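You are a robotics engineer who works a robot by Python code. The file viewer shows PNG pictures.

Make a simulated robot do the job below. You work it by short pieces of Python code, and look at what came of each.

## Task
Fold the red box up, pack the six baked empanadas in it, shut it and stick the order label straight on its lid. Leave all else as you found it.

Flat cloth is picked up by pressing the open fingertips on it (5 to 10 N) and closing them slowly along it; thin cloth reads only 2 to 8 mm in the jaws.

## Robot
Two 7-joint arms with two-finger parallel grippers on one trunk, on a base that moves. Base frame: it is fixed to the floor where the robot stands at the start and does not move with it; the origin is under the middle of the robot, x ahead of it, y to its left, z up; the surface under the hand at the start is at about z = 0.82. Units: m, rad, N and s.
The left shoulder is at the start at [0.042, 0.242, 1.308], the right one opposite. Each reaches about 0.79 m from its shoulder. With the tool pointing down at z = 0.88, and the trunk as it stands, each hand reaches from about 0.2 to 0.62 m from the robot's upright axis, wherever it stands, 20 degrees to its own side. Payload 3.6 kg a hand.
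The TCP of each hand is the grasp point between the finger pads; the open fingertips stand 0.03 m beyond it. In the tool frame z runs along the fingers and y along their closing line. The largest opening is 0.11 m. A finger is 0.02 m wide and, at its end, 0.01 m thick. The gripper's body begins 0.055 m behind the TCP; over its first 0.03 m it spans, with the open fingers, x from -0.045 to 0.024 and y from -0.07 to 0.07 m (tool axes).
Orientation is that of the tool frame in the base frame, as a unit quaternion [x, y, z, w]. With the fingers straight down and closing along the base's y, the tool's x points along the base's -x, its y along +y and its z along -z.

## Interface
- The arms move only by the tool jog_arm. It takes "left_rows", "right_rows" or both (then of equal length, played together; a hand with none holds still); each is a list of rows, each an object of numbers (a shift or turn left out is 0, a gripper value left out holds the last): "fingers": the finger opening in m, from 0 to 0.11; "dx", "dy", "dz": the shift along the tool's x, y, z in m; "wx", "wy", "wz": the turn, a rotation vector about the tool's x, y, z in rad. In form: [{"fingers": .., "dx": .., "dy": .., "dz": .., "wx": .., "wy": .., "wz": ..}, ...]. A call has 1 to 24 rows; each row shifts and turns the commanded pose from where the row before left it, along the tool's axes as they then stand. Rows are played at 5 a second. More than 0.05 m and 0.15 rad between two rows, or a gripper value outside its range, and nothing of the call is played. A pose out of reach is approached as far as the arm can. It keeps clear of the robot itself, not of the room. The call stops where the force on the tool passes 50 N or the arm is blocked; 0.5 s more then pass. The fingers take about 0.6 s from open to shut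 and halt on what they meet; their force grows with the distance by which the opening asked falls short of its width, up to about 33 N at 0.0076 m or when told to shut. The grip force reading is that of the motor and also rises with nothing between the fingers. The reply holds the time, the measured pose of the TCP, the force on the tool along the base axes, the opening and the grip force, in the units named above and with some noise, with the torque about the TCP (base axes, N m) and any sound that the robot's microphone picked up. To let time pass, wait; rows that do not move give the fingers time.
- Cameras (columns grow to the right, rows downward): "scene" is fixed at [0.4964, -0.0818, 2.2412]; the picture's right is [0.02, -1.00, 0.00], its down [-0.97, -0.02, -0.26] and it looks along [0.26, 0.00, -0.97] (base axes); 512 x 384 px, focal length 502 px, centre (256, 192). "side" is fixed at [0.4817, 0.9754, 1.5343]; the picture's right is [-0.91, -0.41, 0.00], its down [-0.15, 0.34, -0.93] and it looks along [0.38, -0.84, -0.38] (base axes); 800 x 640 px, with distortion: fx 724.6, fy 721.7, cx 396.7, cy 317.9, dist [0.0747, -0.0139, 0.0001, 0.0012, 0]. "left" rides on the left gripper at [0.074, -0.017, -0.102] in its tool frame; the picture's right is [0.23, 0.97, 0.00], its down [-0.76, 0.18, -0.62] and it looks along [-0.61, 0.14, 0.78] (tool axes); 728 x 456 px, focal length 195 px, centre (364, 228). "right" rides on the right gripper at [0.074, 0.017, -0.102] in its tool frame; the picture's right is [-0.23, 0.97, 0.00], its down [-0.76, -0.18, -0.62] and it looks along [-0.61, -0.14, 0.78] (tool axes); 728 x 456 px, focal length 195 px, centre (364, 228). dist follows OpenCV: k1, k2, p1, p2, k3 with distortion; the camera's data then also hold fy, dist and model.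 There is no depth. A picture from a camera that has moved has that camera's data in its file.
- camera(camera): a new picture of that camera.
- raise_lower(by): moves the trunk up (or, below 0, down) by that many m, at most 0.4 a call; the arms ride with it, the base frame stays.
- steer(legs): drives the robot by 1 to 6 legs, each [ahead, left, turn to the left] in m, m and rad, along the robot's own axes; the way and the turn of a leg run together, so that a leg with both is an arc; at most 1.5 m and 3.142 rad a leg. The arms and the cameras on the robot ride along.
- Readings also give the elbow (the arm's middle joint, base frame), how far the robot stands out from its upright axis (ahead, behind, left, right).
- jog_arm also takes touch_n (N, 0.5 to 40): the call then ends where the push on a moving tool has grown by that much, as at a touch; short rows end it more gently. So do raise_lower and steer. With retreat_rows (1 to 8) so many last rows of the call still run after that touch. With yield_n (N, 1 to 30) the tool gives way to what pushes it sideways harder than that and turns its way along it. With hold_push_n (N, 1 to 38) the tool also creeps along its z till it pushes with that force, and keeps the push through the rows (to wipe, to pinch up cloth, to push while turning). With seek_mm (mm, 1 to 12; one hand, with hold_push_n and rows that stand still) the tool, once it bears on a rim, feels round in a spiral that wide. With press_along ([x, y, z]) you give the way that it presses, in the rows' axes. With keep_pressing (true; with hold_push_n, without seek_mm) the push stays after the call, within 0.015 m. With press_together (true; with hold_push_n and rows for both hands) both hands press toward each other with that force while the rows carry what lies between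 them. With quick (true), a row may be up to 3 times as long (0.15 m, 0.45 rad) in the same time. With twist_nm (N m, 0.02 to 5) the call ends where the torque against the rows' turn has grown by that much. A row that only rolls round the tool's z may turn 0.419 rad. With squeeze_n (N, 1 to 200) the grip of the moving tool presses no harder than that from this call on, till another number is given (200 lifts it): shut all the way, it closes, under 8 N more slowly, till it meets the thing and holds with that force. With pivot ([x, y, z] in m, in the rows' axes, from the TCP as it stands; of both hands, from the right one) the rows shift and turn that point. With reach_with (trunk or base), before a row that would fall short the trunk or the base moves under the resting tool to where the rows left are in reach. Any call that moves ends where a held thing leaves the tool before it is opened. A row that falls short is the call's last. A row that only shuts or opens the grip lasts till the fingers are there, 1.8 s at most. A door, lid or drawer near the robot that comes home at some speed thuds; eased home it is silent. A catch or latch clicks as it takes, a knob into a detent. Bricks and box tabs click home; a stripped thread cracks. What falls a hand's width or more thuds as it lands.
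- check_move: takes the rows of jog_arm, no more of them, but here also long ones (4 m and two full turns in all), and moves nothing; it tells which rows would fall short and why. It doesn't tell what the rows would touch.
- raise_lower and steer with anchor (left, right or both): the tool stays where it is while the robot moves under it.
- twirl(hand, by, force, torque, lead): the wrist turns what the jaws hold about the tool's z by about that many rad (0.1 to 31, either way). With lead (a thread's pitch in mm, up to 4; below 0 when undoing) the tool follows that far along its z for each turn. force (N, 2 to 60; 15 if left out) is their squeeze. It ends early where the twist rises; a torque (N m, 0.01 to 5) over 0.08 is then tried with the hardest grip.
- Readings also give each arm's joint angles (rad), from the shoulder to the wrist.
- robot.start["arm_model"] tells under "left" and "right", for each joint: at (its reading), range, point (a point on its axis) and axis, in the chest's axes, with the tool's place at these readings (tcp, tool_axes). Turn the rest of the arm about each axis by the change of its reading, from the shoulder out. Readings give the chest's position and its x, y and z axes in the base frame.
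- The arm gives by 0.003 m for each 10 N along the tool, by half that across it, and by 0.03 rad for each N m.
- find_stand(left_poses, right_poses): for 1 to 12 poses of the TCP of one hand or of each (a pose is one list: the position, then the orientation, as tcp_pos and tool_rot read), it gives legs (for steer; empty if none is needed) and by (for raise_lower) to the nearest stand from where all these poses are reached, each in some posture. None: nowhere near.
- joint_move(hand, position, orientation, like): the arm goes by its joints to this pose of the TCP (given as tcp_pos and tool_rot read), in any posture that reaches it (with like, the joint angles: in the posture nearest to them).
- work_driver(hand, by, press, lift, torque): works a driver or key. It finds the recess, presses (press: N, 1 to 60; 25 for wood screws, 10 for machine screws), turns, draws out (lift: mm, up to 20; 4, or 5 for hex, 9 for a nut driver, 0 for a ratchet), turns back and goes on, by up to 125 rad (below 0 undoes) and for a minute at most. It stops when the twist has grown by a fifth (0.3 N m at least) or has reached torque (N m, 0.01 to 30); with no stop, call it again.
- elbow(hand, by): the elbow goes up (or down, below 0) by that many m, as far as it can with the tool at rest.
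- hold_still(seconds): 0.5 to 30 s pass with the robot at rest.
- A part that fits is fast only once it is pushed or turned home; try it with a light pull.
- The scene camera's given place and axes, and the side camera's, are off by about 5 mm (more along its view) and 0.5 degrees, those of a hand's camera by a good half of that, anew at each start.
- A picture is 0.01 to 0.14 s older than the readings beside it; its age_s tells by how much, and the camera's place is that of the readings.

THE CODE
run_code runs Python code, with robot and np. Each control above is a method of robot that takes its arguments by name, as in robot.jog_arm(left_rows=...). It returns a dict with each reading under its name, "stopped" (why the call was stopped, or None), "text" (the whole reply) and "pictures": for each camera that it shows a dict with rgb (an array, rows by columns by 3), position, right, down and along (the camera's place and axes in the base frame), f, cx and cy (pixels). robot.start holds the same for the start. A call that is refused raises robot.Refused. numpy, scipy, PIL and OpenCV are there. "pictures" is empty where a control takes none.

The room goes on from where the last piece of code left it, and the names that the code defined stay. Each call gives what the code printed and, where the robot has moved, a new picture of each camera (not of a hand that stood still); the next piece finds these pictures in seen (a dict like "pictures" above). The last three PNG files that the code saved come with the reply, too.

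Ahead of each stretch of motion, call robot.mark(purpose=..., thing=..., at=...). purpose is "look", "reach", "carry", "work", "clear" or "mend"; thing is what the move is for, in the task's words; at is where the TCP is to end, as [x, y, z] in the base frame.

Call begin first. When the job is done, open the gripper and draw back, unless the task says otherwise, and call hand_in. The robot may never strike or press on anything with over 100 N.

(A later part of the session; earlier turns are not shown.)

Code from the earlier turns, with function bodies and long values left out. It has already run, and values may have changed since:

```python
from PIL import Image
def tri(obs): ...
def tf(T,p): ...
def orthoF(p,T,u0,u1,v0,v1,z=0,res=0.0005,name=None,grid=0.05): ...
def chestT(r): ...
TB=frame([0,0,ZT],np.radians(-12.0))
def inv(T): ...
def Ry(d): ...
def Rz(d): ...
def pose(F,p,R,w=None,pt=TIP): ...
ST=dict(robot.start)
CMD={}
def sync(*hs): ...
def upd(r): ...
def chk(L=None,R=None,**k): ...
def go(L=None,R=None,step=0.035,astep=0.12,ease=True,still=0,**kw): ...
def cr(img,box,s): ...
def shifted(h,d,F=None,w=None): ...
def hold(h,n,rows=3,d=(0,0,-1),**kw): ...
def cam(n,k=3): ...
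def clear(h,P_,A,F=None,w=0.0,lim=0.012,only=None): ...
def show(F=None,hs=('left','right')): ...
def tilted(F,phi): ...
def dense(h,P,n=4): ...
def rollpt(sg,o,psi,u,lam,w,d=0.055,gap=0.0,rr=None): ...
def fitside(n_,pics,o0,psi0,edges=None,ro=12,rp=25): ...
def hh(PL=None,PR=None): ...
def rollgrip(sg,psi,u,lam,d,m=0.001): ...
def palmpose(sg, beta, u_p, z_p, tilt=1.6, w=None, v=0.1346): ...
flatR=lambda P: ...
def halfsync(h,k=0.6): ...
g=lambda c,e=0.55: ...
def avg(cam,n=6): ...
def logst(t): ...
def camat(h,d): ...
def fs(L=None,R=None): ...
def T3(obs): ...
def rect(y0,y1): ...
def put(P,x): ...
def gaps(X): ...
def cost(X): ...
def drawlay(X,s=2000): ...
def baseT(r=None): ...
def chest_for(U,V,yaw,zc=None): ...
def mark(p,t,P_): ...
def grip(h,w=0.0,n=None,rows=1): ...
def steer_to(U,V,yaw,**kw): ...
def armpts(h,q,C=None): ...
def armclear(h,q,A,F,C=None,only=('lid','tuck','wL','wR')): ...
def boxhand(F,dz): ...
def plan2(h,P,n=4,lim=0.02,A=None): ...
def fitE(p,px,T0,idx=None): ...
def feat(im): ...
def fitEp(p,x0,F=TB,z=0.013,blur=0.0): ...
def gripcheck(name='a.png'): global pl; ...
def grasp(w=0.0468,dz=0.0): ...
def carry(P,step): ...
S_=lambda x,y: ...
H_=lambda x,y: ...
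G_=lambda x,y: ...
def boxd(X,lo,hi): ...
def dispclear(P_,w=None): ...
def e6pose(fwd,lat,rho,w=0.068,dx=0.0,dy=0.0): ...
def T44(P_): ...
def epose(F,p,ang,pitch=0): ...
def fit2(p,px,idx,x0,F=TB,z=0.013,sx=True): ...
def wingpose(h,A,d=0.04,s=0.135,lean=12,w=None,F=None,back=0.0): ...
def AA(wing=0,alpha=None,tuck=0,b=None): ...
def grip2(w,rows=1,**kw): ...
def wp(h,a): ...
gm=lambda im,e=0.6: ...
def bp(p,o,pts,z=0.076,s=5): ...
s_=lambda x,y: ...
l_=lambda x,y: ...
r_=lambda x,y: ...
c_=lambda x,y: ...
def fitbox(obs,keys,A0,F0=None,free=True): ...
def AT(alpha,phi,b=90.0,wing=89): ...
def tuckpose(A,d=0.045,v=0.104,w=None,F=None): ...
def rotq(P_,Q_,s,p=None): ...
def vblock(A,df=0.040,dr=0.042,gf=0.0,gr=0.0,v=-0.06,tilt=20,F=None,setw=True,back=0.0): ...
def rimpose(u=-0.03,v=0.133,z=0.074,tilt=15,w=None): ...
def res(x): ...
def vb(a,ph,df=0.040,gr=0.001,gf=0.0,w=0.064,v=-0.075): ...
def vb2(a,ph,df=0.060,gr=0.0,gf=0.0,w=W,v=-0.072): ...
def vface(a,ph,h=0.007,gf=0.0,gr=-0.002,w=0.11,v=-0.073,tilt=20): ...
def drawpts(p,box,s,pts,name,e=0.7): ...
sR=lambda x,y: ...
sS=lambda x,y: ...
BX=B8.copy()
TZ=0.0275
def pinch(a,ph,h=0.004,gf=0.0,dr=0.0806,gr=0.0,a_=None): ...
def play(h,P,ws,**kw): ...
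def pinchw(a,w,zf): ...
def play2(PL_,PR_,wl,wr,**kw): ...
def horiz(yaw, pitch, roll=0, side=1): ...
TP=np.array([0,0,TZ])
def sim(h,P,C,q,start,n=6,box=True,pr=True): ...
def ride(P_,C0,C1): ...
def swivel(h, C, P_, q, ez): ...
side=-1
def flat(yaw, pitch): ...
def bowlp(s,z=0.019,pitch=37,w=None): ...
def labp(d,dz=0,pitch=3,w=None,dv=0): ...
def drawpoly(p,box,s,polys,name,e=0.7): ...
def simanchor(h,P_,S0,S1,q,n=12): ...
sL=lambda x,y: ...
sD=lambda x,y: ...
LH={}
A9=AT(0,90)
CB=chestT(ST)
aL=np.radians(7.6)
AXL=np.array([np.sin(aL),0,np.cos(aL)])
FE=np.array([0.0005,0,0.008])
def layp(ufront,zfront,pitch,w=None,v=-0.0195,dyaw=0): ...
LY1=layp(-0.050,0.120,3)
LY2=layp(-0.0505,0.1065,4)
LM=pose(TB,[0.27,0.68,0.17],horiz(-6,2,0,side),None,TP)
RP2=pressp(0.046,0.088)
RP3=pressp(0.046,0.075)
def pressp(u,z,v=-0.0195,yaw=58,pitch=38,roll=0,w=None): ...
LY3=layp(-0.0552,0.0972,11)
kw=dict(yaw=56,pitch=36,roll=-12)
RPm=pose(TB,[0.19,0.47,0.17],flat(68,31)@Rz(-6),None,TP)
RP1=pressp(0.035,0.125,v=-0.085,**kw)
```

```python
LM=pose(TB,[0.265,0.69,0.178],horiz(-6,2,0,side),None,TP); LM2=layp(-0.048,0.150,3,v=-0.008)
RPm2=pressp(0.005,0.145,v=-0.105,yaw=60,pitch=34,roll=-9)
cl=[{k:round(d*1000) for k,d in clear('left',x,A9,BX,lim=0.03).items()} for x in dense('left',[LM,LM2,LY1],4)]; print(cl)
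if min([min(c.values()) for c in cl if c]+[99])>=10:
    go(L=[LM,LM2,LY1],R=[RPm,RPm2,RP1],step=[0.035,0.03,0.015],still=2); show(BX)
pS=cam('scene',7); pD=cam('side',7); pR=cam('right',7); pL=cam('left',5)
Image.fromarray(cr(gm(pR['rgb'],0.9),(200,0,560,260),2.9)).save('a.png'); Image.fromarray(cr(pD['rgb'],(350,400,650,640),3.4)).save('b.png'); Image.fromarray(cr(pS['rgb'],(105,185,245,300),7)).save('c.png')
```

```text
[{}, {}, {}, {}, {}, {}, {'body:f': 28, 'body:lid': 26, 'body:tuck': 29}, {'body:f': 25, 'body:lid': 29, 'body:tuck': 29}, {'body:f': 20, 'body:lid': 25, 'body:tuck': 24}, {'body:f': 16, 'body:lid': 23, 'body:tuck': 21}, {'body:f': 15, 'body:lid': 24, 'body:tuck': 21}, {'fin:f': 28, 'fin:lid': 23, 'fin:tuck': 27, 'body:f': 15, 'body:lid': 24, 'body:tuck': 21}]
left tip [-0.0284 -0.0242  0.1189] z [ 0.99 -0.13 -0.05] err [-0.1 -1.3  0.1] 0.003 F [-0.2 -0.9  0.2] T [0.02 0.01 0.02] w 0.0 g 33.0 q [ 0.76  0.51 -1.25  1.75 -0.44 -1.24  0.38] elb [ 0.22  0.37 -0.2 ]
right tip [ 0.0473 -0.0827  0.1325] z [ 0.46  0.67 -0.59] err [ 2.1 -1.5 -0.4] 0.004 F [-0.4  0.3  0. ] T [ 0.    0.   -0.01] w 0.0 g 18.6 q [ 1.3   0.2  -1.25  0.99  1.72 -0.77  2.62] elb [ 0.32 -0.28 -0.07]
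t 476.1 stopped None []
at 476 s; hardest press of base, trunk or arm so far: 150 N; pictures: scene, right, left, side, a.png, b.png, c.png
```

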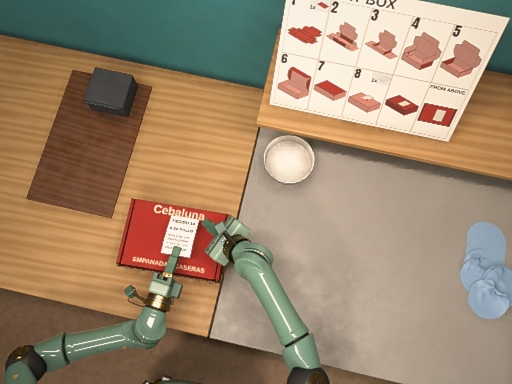

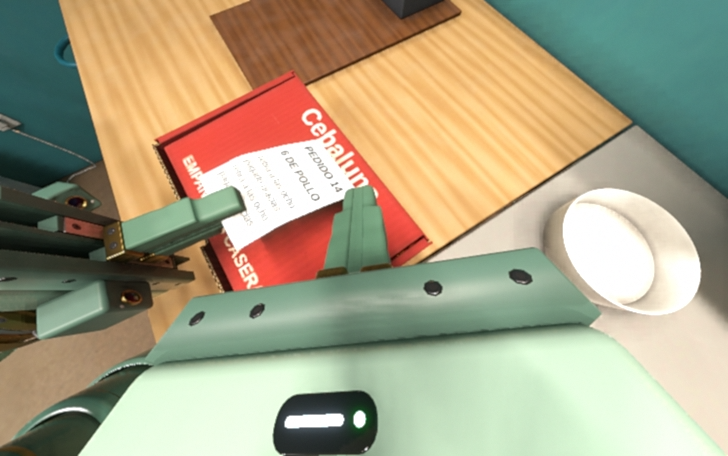

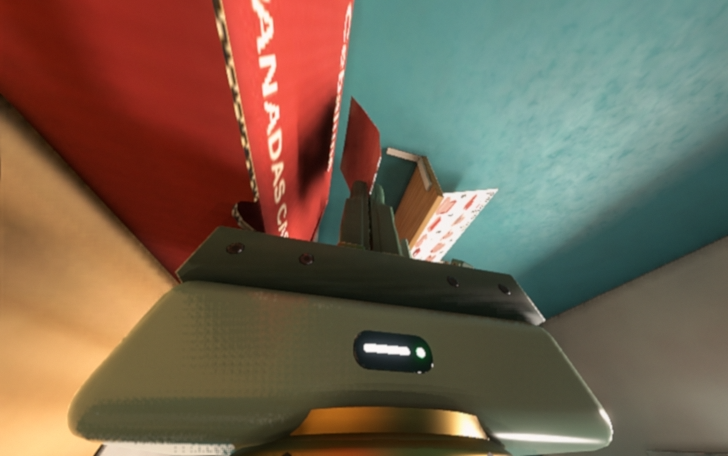

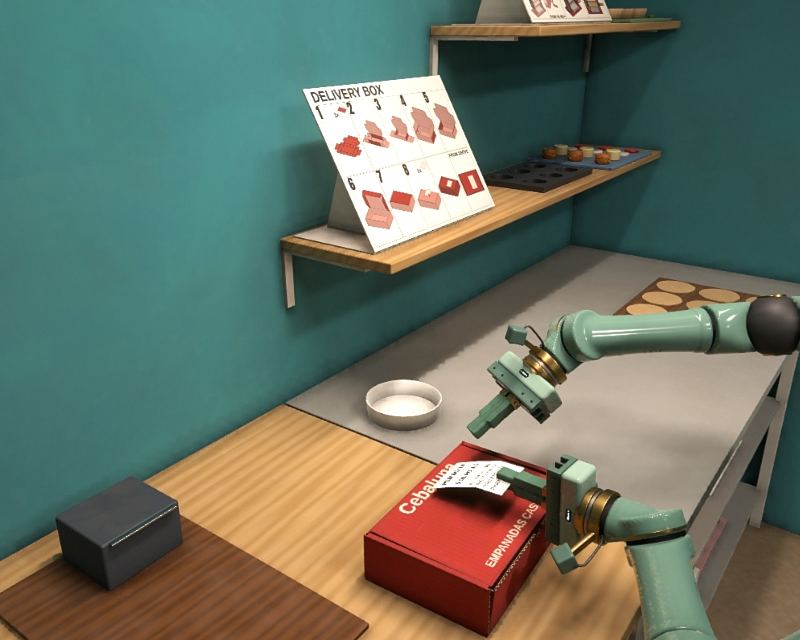

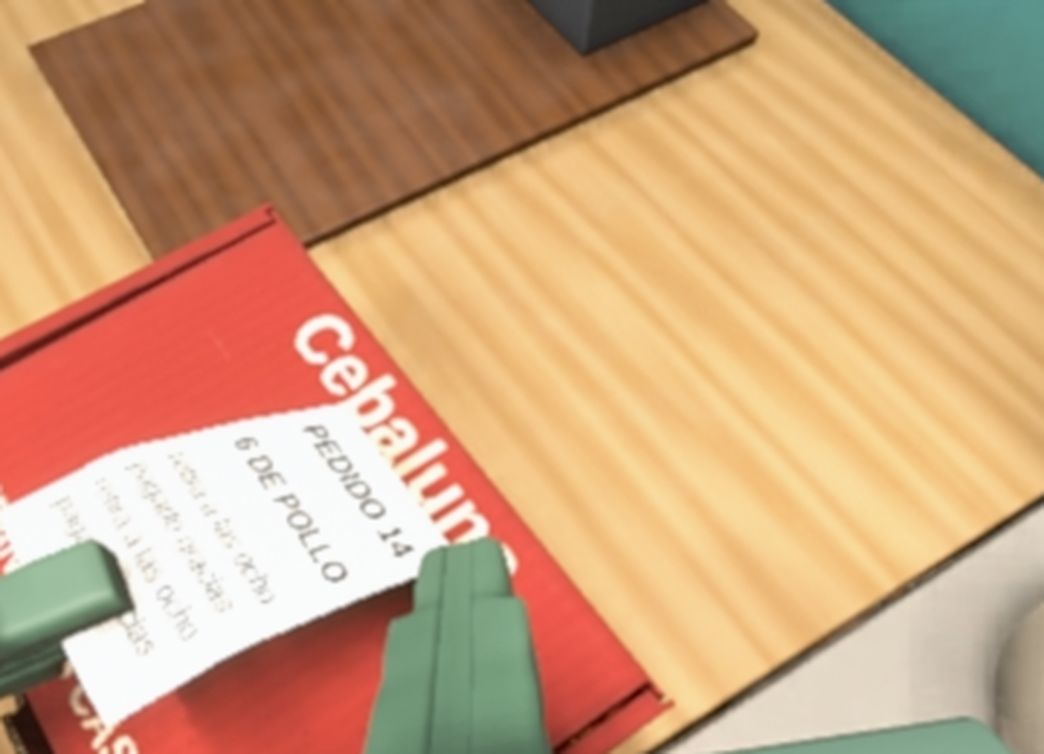

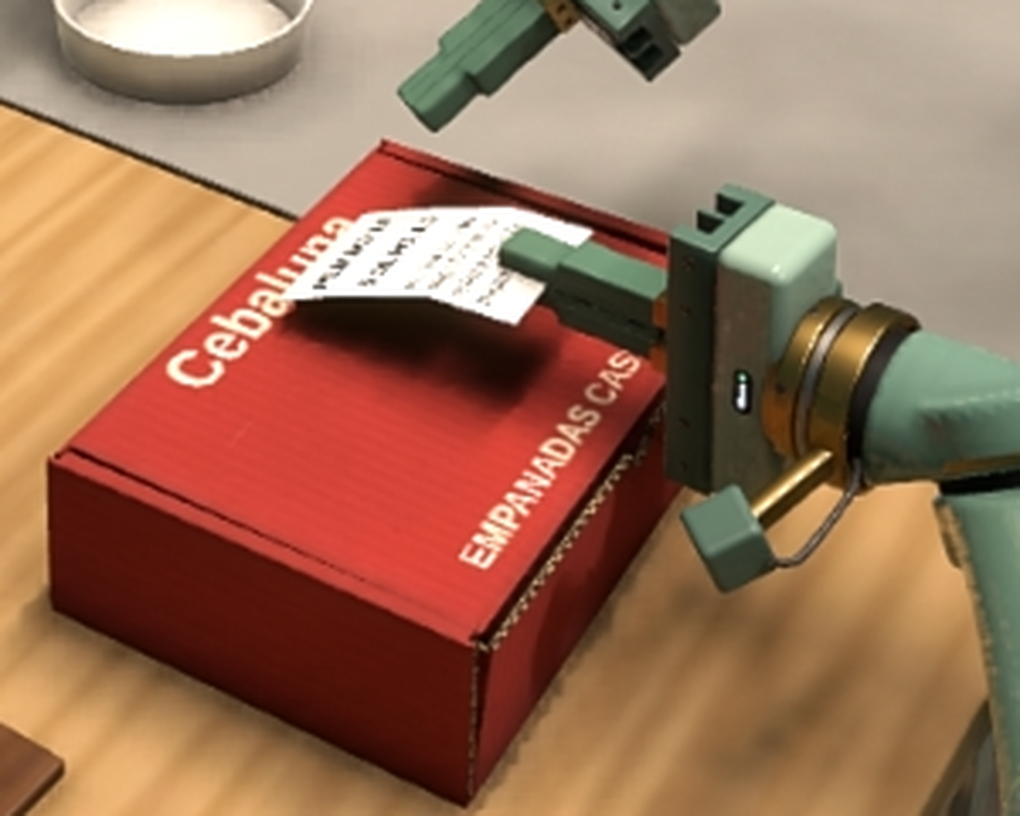

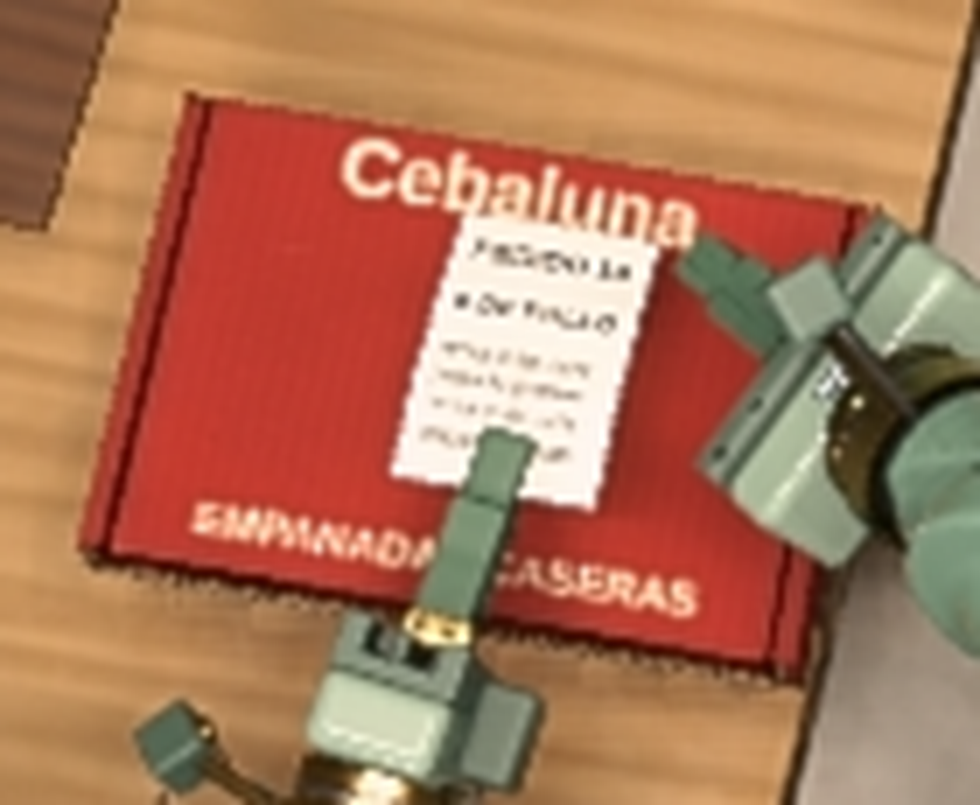

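```python
sD=lambda x,y:(350+x/3.4,400+y/3.4); sS=lambda x,y:(105+x/7,185+y/7); sR=lambda x,y:(200+x/2.9,y/2.9)
O={'FL':[(pD,*sD(516,325)),(pS,*sS(389,474))],'FR':[(pD,*sD(592,230)),(pS,*sS(593,510)),(pR,*sR(109,725))],'BL':[(pD,*sD(280,297)),(pS,*sS(463,213)),(pR,*sR(352,400))],'BR':[(pD,*sD(360,212)),(pS,*sS(657,243))],
'bBL':[(pD,*sD(49,456)),(pS,*sS(188,91)),(pR,*sR(269,205))],'bBR':[(pD,*sD(383,141)),(pS,*sS(880,210)),(pR,*sR(672,703))],'bFL':[(pD,*sD(477,643)),(pS,*sS(80,546)),(pR,153,143)]}
Z={}
for k,o in O.items():
    X,e=tri(o); Z[k]=tf(inv(BX),X); X2,_=tri(o[:2]); print(k,np.round(Z[k],4),np.round(tf(inv(BX),X2),4),[x.tolist() for x in e])
im=orthoF(pR,BX,-0.11,0.11,-0.15,0.15,z=0.075,res=0.0003,grid=0.05); Image.fromarray(im).save('a.png')
im=orthoF(pR,BX,-0.11,0.11,-0.15,0.15,z=0.119,res=0.0003,grid=0.05); Image.fromarray(im).save('b.png')
```

```text
FL [-0.049   0.0182  0.1208] [-0.049   0.0182  0.1208] [[-0.0, -0.0], [0.0, 0.0]]
FR [-0.0476 -0.0597  0.1196] [-0.0484 -0.0592  0.1209] [[0.3, 0.6], [0.3, -0.6], [-1.8, 0.4]]
BL [0.0607 0.0161 0.089 ] [0.0585 0.0181 0.0919] [[-0.9, 0.4], [1.1, -0.4], [-2.9, -0.5]]
BR [ 0.0607 -0.058   0.0906] [ 0.0607 -0.058   0.0906] [[0.5, 0.2], [-0.0, -0.3]]
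bBL [0.092  0.1385 0.0745] [0.0917 0.1393 0.077 ] [[0.1, 1.1], [0.5, 0.2], [-0.2, -1.9]]
bBR [ 0.0916 -0.139   0.0744] [ 0.0919 -0.1394  0.0742] [[0.6, 0.3], [-0.2, -0.3], [0.8, 0.2]]
bFL [-0.0926  0.1363  0.0744] [-0.0918  0.1379  0.0768] [[0.3, 0.8], [0.8, 0.9], [0.2, -3.1]]
at 476 s; hardest press of base, trunk or arm so far: 150 N; pictures: a.png, b.png
```

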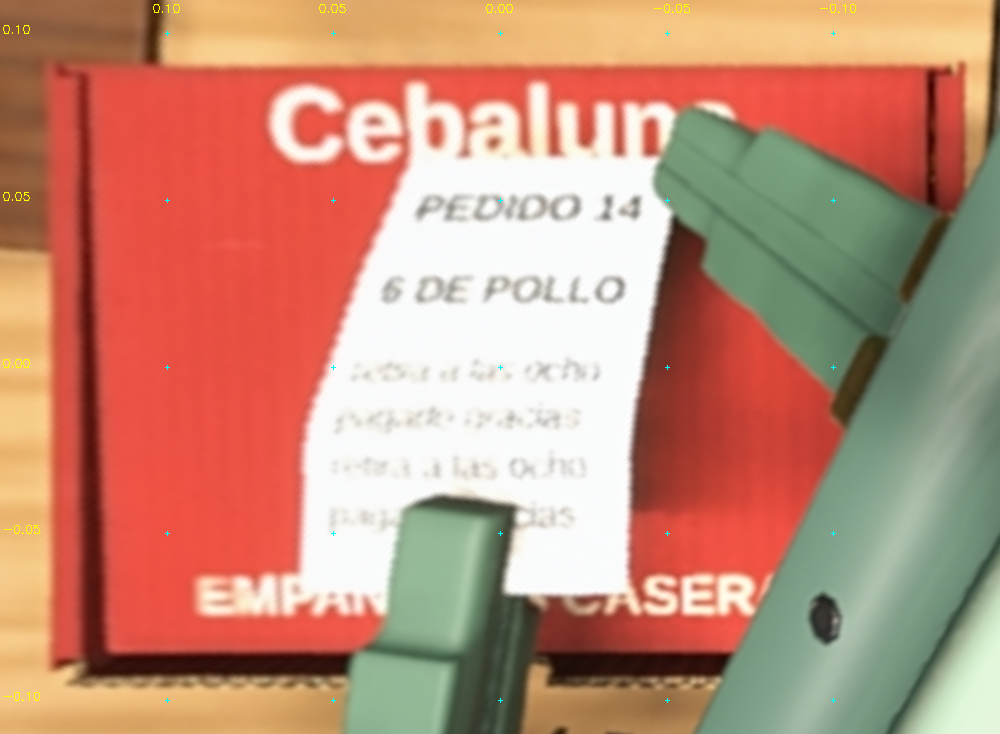

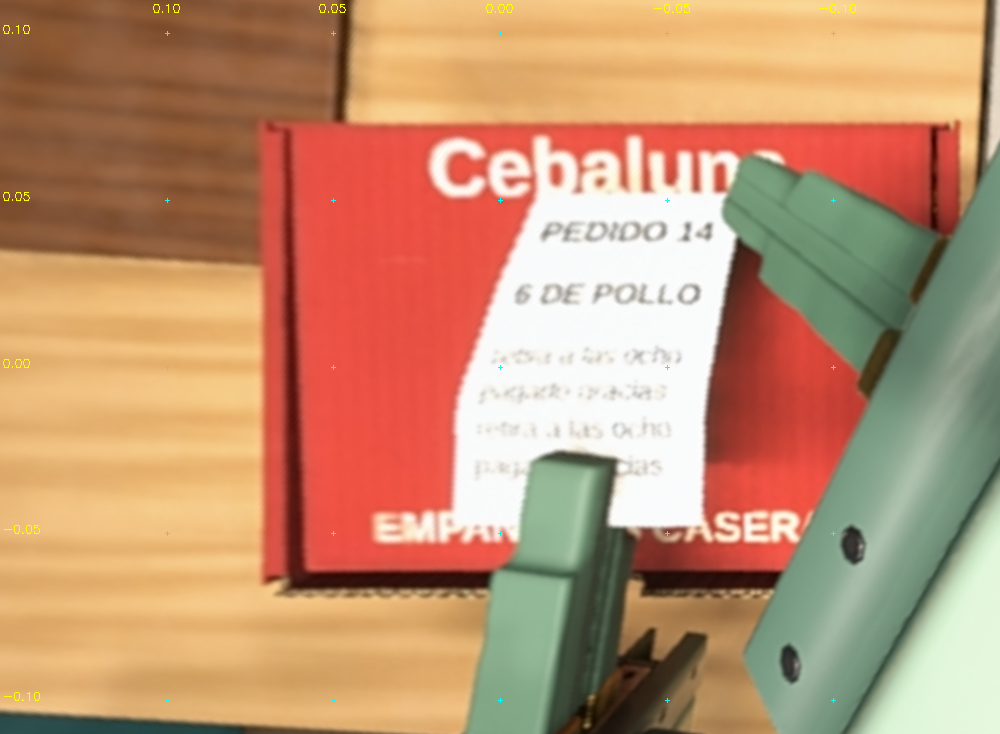

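```python
LY2=layp(-0.0530,0.1055,4,v=-0.0185); LY3=layp(-0.0575,0.0972,11,v=-0.0185)
RPa=pressp(0.041,0.108,v=-0.052,**kw); RPb=pressp(0.045,0.087,v=-0.030,**kw)
mark('carry','order label',LY3)
go(L=[LY2,LY3],R=[RPa,RPb],step=0.008,astep=0.04,still=1); show(BX)
pD=cam('side',5); pR=cam('right',5); pL=cam('left',5)
Image.fromarray(orthoF(pR,BX,-0.11,0.11,-0.15,0.15,z=0.075,res=0.0003,grid=0.05)).save('a.png'); Image.fromarray(cr(pD['rgb'],(390,420,590,570),5)).save('b.png'); Image.fromarray(cr(gm(pL['rgb'],0.6),(260,60,460,260),4.5)).save('c.png')
```

```text
left tip [-0.0377 -0.0231  0.0944] z [ 0.97 -0.13 -0.19] err [-1.6 -1.2  1.4] 0.004 F [-0.1  0.2 -0.7] T [ 0.01  0.01 -0.02] w 0.0 g 32.8 q [ 0.75  0.52 -1.25  1.78 -0.27 -1.26  0.32] elb [ 0.22  0.37 -0.2 ]
right tip [ 0.0574 -0.0262  0.0949] z [ 0.46  0.67 -0.59] err [ 2.2 -0.  -0. ] 0.004 F [-0.1  0.4 -0.5] T [ 0.02 -0.02  0.03] w 0.0 g 18.6 q [ 1.27 -0.05 -1.19  0.63  1.76 -0.72  2.4 ] elb [ 0.32 -0.2  -0.08]
t 478.4 stopped None []
at 478 s; hardest press of base, trunk or arm so far: 150 N; pictures: scene, right, left, side, a.png, b.png, c.png
```

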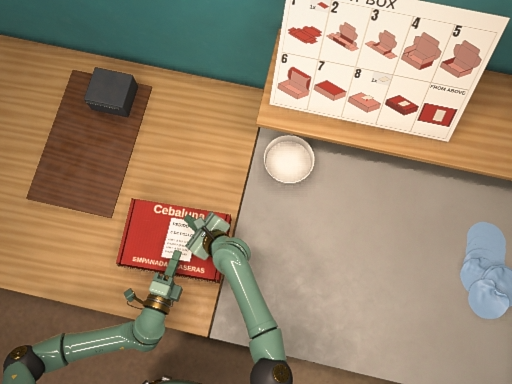

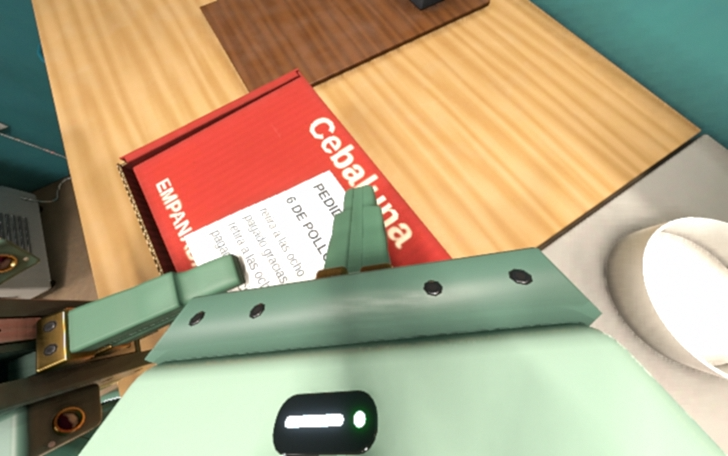

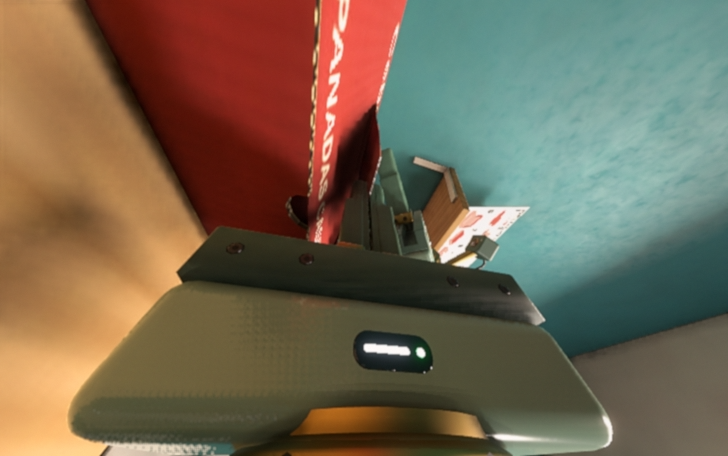

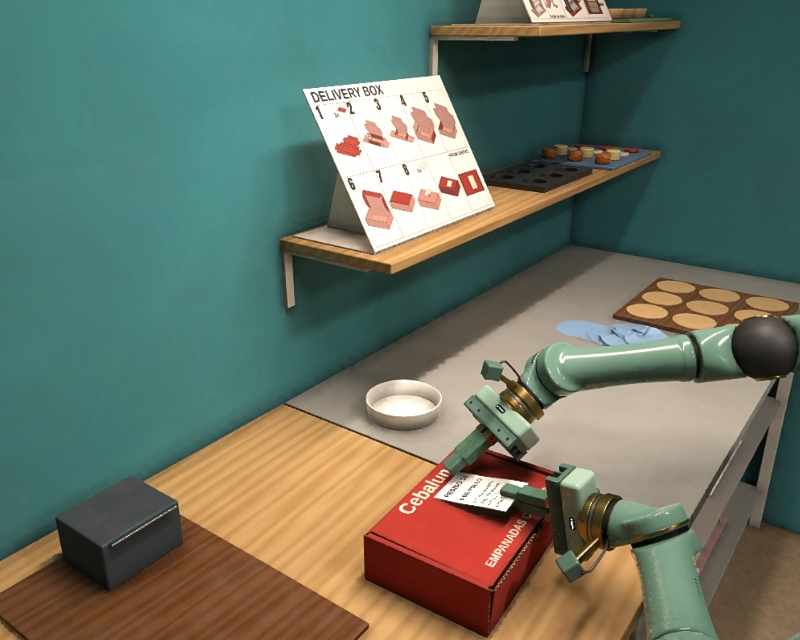

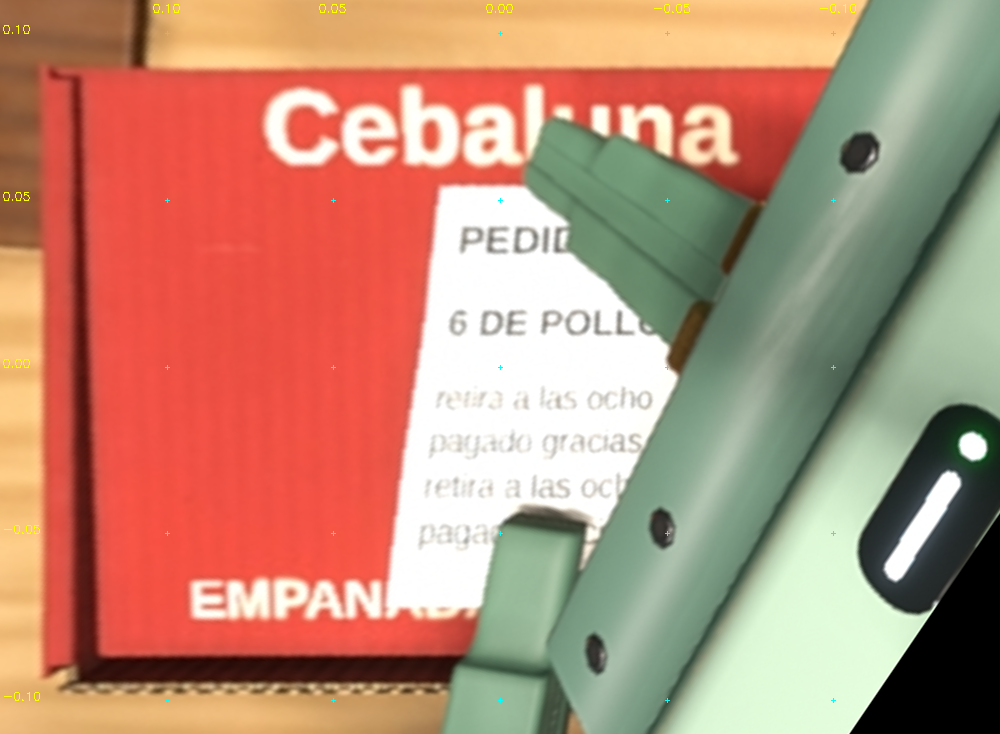

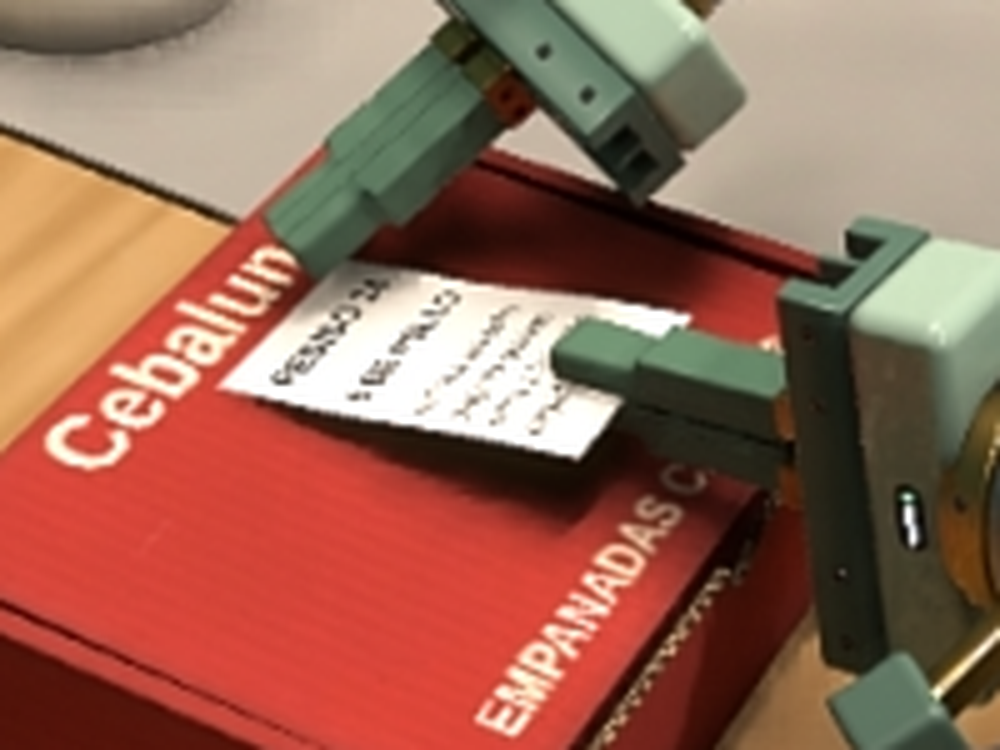

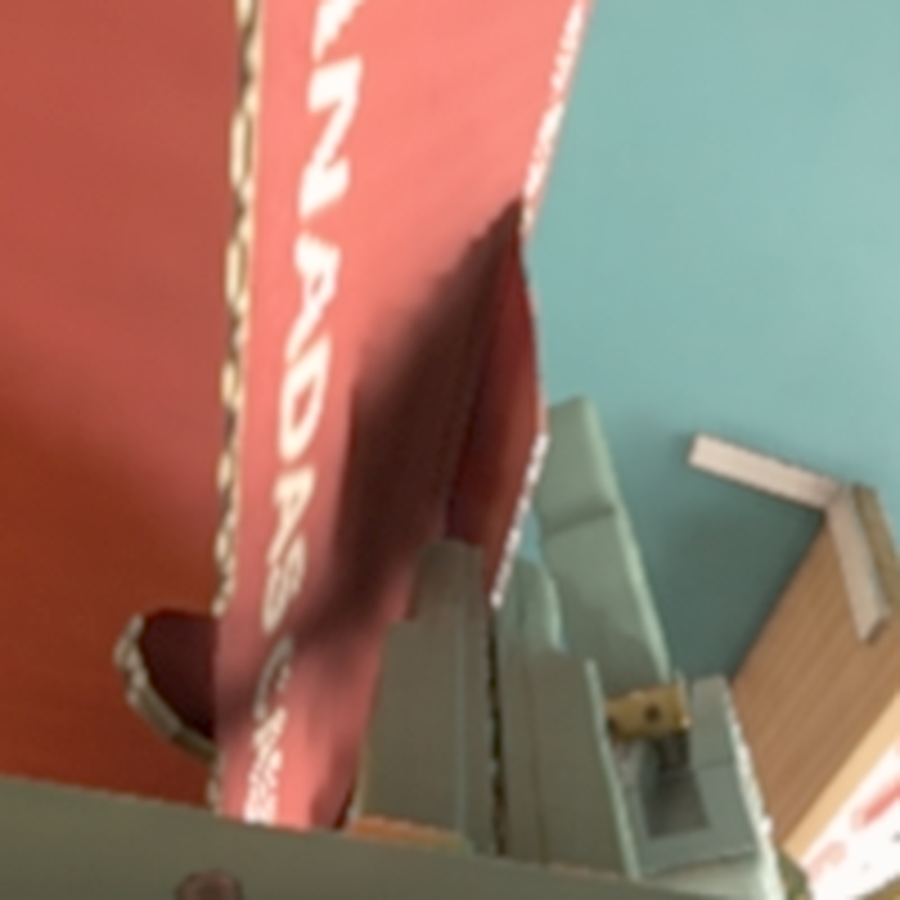

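```python
mark('work','press the order label on the lid',pressp(0.045,0.075,v=-0.030,**kw))
go(R=[pressp(0.043,0.080,v=-0.030,**kw)],step=0.005)
hold('right',4,rows=4,keep_pressing=True); show(BX)
pD=cam('side',5); pL=cam('left',5)
Image.fromarray(cr(pD['rgb'],(390,420,590,570),5)).save('b.png'); Image.fromarray(cr(gm(pL['rgb'],0.6),(260,60,460,260),4.5)).save('c.png')
```

```text
left tip [-0.0369 -0.0212  0.0948] z [ 0.97 -0.13 -0.19] err [-0.8  0.8  1.8] 0.002 F [ 3.  -0.  -1.5] T [0.04 0.03 0.  ] w 0.0 g 32.8 q [ 0.75  0.52 -1.25  1.78 -0.27 -1.26  0.32] elb [ 0.22  0.37 -0.2 ]
right tip [ 0.0549 -0.0269  0.0843] z [ 0.46  0.67 -0.58] err [0. 0. 0.] 0.0 F [-2.1 -1.2  5.4] T [ 0.05  0.03 -0.03] w 0.0 g 18.9 q [ 1.25 -0.06 -1.18  0.61  1.76 -0.7   2.36] elb [ 0.32 -0.19 -0.09]
t 480.2 stopped None []
at 480 s; hardest press of base, trunk or arm so far: 150 N; pictures: scene, right, side, b.png, c.png
```

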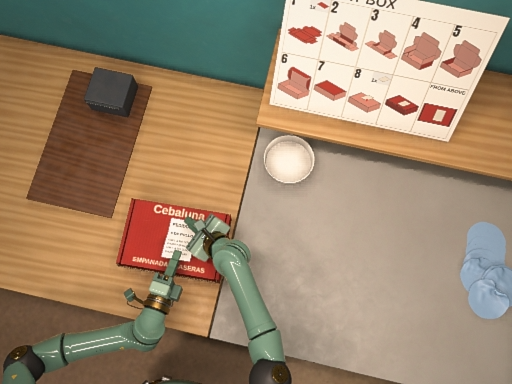

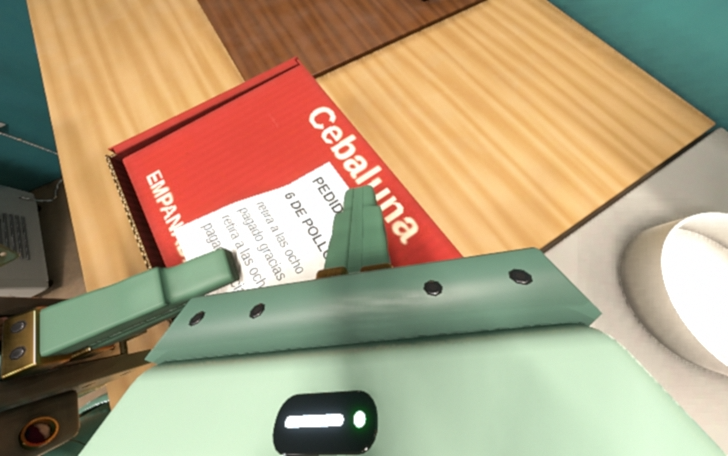

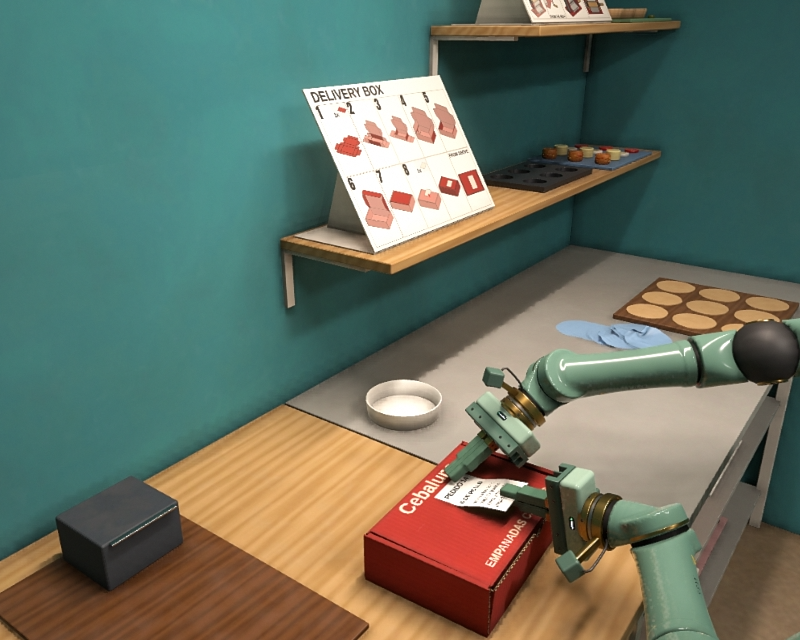

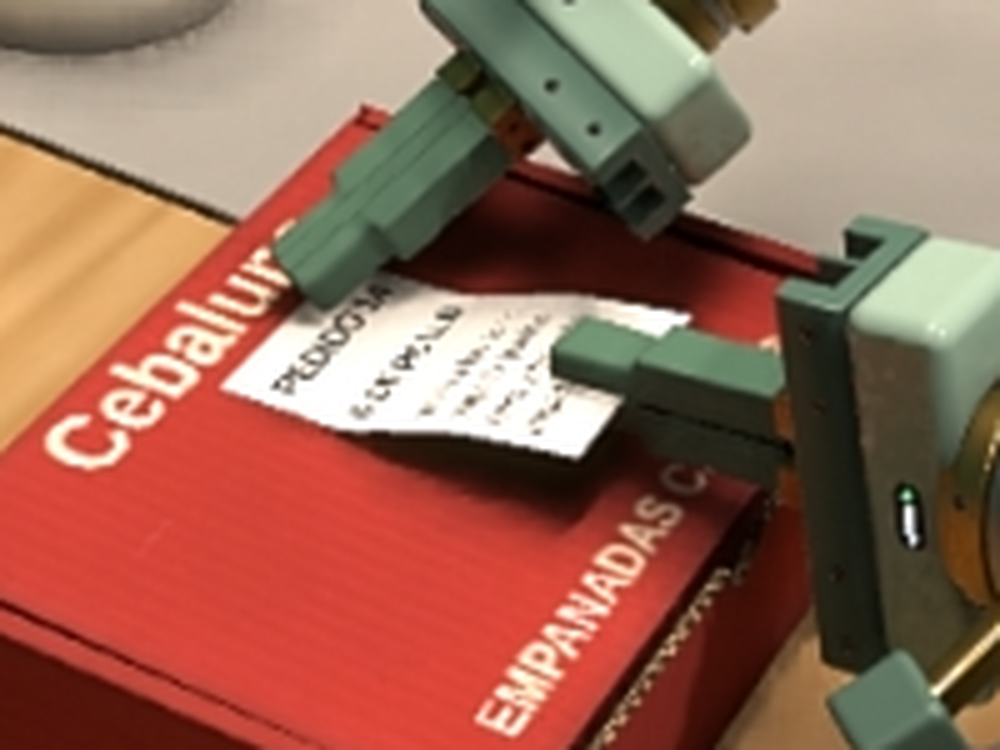

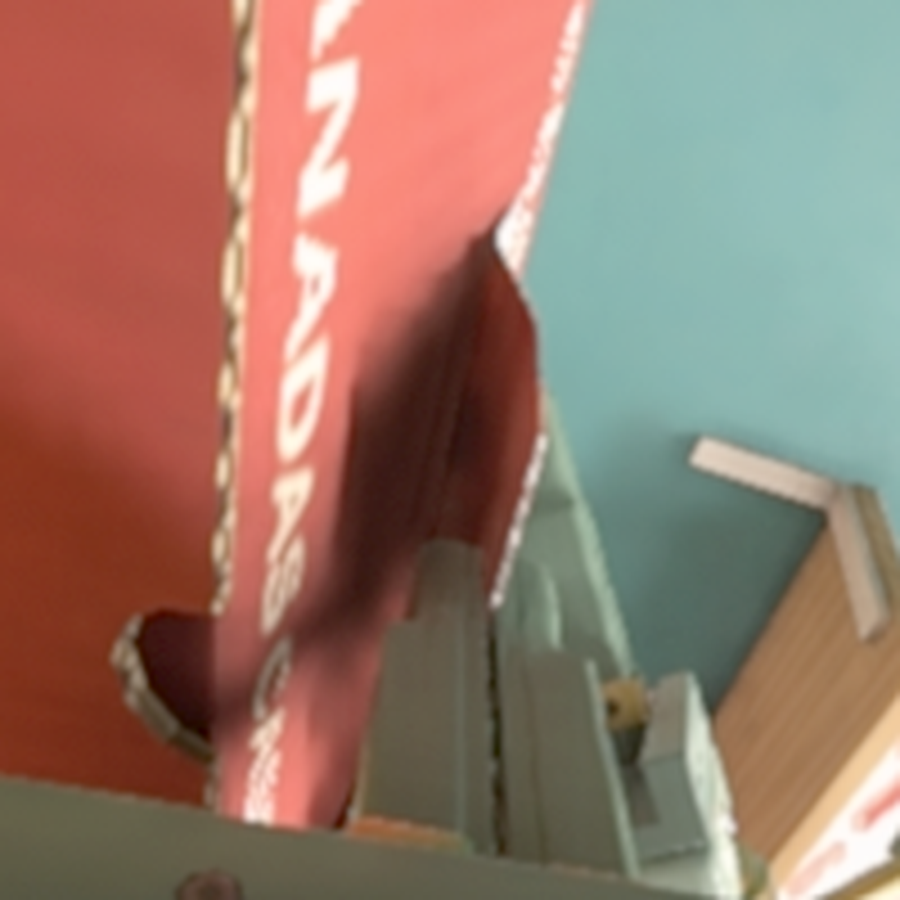

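```python
zt=inv(BX)[:3,:3]@CMD['left'][1][:,2]
LW=[shifted('left',-0.030*zt,BX),shifted('left',-0.055*zt+[0,0.02,0.02],BX),shifted('left',[-0.06,0.15,0.075],BX,w=0.03)]
sim('left',LW,chestT(ST),ST['left_joint angles'],CMD['left'])
print([{k:round(d*1000) for k,d in clear('left',x,A9,BX,w=0.007,lim=0.02).items()} for x in dense('left',[(l[0],l[1],0.007) for l in LW],3)])
mark('clear','order label',LW[-1])
grip('left',0.007)
go(L=LW,step=[0.012,0.02,0.035]); show(BX)
pD=cam('side',5); pL=cam('left',5); pR=cam('right',5)
Image.fromarray(cr(pD['rgb'],(390,420,590,570),5)).save('b.png'); Image.fromarray(orthoF(pR,BX,-0.11,0.11,-0.15,0.15,z=0.075,res=0.0003,grid=0.05)).save('a.png')
```

```text
tip [0.169 0.595 0.099] e 0.0000 [ 0.7   0.55 -1.25  1.89 -0.27 -1.33  0.32] elb [ 0.21  0.38 -0.21] j2min 0.52 ey 0.37 zmin 0.082 trunk r 0.296 box 0.070
tip [0.143 0.617 0.124] e 0.0001 [ 0.67  0.65 -1.22  2.06 -0.22 -1.39  0.29] elb [ 0.19  0.41 -0.2 ] j2min 0.57 ey 0.39 zmin 0.091 trunk r 0.295 box 0.099
tip [0.13  0.739 0.169] e 0.0000 [ 0.66  1.1  -1.13  2.27 -0.17 -1.19  0.37] elb [ 0.13  0.51 -0.12] j2min 0.73 ey 0.43 zmin 0.119 trunk r 0.301 box 0.131
[{'fin:f': 8, 'fin:lid': 4, 'fin:tuck': 7}, {'fin:f': 9, 'fin:lid': 5, 'fin:tuck': 10}, {'fin:f': 10, 'fin:lid': 6, 'fin:tuck': 9}, {'fin:f': 17, 'fin:lid': 15, 'fin:tuck': 17}, {}, {}, {}, {}, {}]
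left tip [-0.0943  0.1275  0.1681] z [ 0.97 -0.13 -0.19] err [ 1.9 -0.6  0.2] 0.005 F [ 0.6 -0.6  0.4] T [-0.03 -0.03 -0.04] w 0.0303 g 0.1 q [ 0.66  1.1  -1.12  2.27 -0.16 -1.19  0.36] elb [ 0.13  0.51 -0.12]
right tip [ 0.0552 -0.027   0.084 ] z [ 0.46  0.67 -0.58] err [ 0.2 -0.1 -0.3] 0.004 F [-1.4 -0.3  4.7] T [0.06 0.02 0.03] w 0.0 g 18.3 q [ 1.25 -0.06 -1.18  0.61  1.76 -0.7   2.35] elb [ 0.32 -0.2  -0.09]
t 483.4 stopped None []
at 483 s; hardest press of base, trunk or arm so far: 150 N; pictures: scene, left, side, b.png, a.png
```

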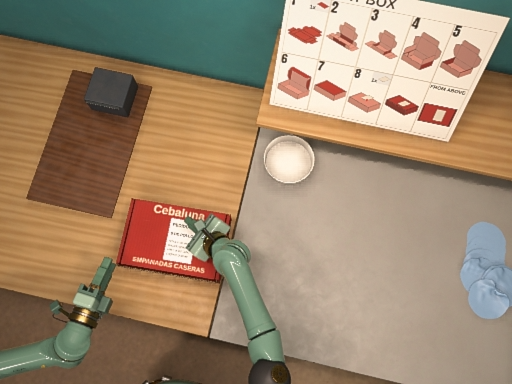

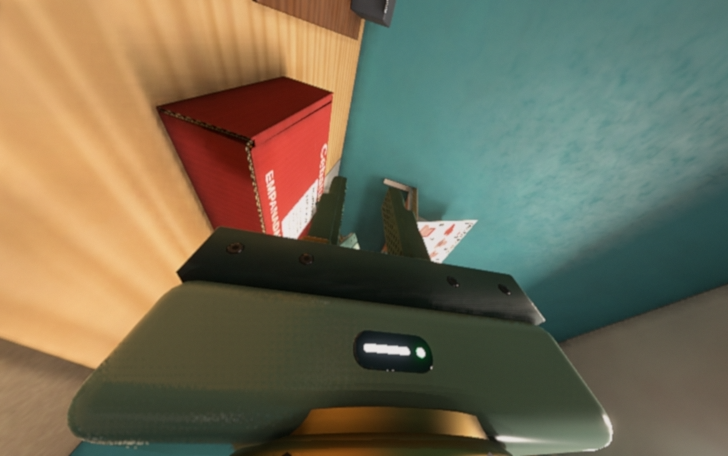

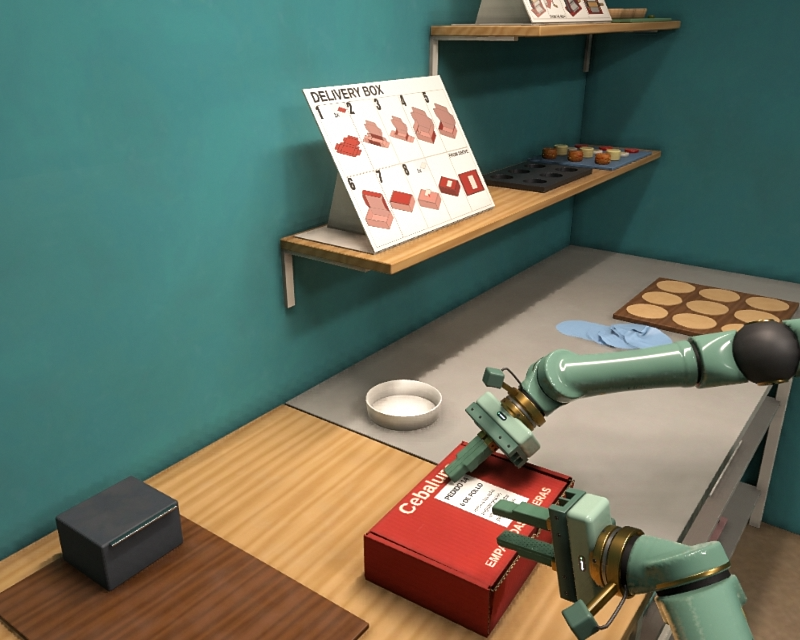

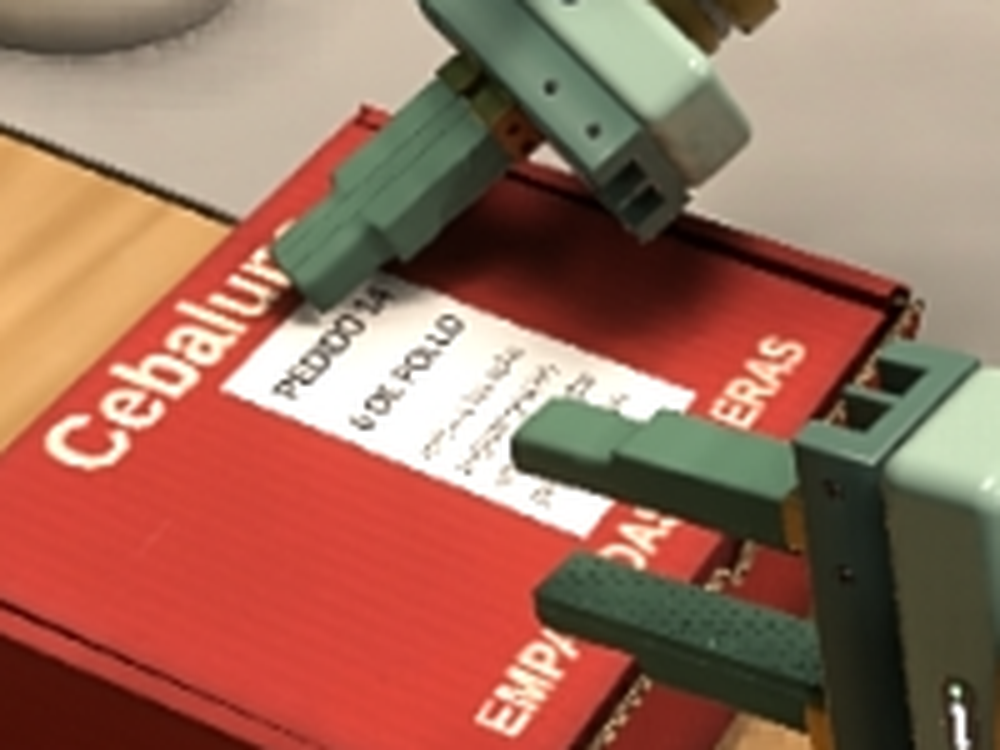

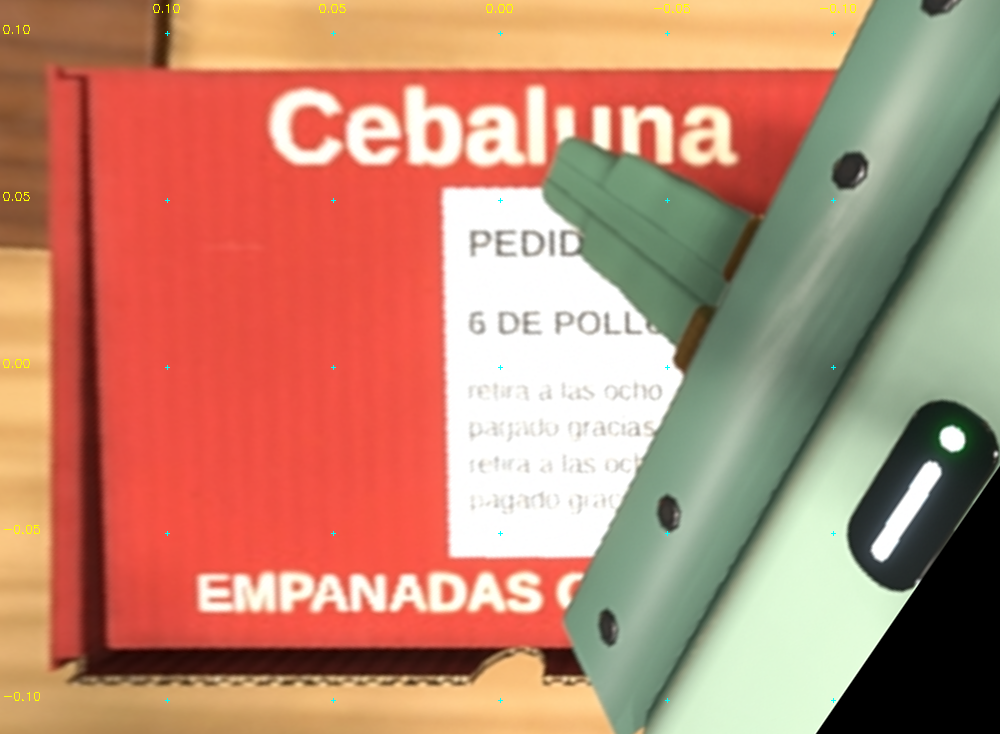

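```python
k2=dict(yaw=60,pitch=36,roll=-12); k3=dict(yaw=64,pitch=36,roll=-12)
W_=[[pressp(0.036,0.084,v=-0.028,**kw),pressp(0.008,0.084,v=-0.022,**k2),pressp(0.0,0.078,v=-0.0205,**k2)],[pressp(-0.006,0.083,v=-0.0205,**k2),pressp(-0.032,0.083,v=-0.0205,**k3),pressp(-0.039,0.077,v=-0.0205,**k3)]]
sim('right',W_[0]+W_[1],chestT(ST),ST['right_joint angles'],CMD['right']); print(hh(None,(W_[1][-1][0],W_[1][-1][1],0.0)))
mark('work','press the order label on the lid',CMD['right'])
hold('right',8,rows=3); show(BX,('right',))
for W2_ in W_:
    mark('work','press the order label on the lid',W2_[-1])
    go(R=W2_,step=0.012,astep=0.05)
    if ST['stopped']: show(BX,('right',)); break
    hold('right',8,rows=4); show(BX,('right',))
pD=cam('side',5); pR=cam('right',5)
Image.fromarray(cr(pD['rgb'],(350,400,650,640),3.4)).save('b.png')
```

```text
tip [0.282 0.592 0.093] e 0.0000 [ 1.25 -0.02 -1.23  0.72  1.71 -0.7   2.48] elb [ 0.32 -0.21 -0.09] j2min -0.06 ey 0.20 zmin 0.137 trunk r 0.528 box 0.059
tip [0.253 0.598 0.093] e 0.0001 [ 1.23  0.06 -1.26  0.9   1.68 -0.71  2.54] elb [ 0.32 -0.23 -0.1 ] j2min -0.00 ey 0.21 zmin 0.144 trunk r 0.507 box 0.066
tip [0.245 0.599 0.087] e 0.0001 [ 1.21  0.08 -1.28  0.94  1.64 -0.69  2.58] elb [ 0.32 -0.24 -0.1 ] j2min 0.06 ey 0.23 zmin 0.138 trunk r 0.495 box 0.060
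tip [0.239 0.598 0.092] e 0.0001 [ 1.22  0.11 -1.3   1.    1.61 -0.69  2.65] elb [ 0.32 -0.25 -0.1 ] j2min 0.08 ey 0.24 zmin 0.139 trunk r 0.492 box 0.061
tip [0.213 0.597 0.092] e 0.0000 [ 1.2   0.16 -1.31  1.13  1.62 -0.71  2.65] elb [ 0.31 -0.27 -0.11] j2min 0.12 ey 0.25 zmin 0.143 trunk r 0.475 box 0.065
tip [0.206 0.597 0.086] e 0.0000 [ 1.19  0.18 -1.33  1.16  1.59 -0.69  2.68] elb [ 0.31 -0.27 -0.11] j2min 0.17 ey 0.27 zmin 0.137 trunk r 0.448 box 0.059
0.1497407860926857
right tip [ 0.0552 -0.027   0.0841] z [ 0.46  0.67 -0.58] err [0. 0. 0.] 0.0 F [ 0.8 -1.1  8.1] T [ 0.1  -0.06 -0.04] w 0.0 g 18.2 q [ 1.24 -0.06 -1.18  0.61  1.76 -0.7   2.35] elb [ 0.32 -0.19 -0.09]
t 484.1 stopped None []
right tip [ 0.0082 -0.0147  0.083 ] z [ 0.4   0.7  -0.59] err [0. 0. 0.] 0.0 F [ 0.9 -1.   6.5] T [ 0.11 -0.07 -0.01] w 0.0 g 18.7 q [ 1.2   0.08 -1.27  0.94  1.64 -0.7   2.58] elb [ 0.32 -0.24 -0.11]
t 486.7 stopped None []
right tip [-0.028  -0.0171  0.0809] z [ 0.36  0.72 -0.59] err [0. 0. 0.] 0.0 F [-0.5 -2.4  8.2] T [ 0.08 -0.06 -0.02] w 0.0 g 19.3 q [ 1.17  0.18 -1.31  1.16  1.57 -0.71  2.68] elb [ 0.31 -0.27 -0.11]
t 489.0 stopped None []
at 489 s; hardest press of base, trunk or arm so far: 150 N; pictures: scene, right, side, b.png
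```

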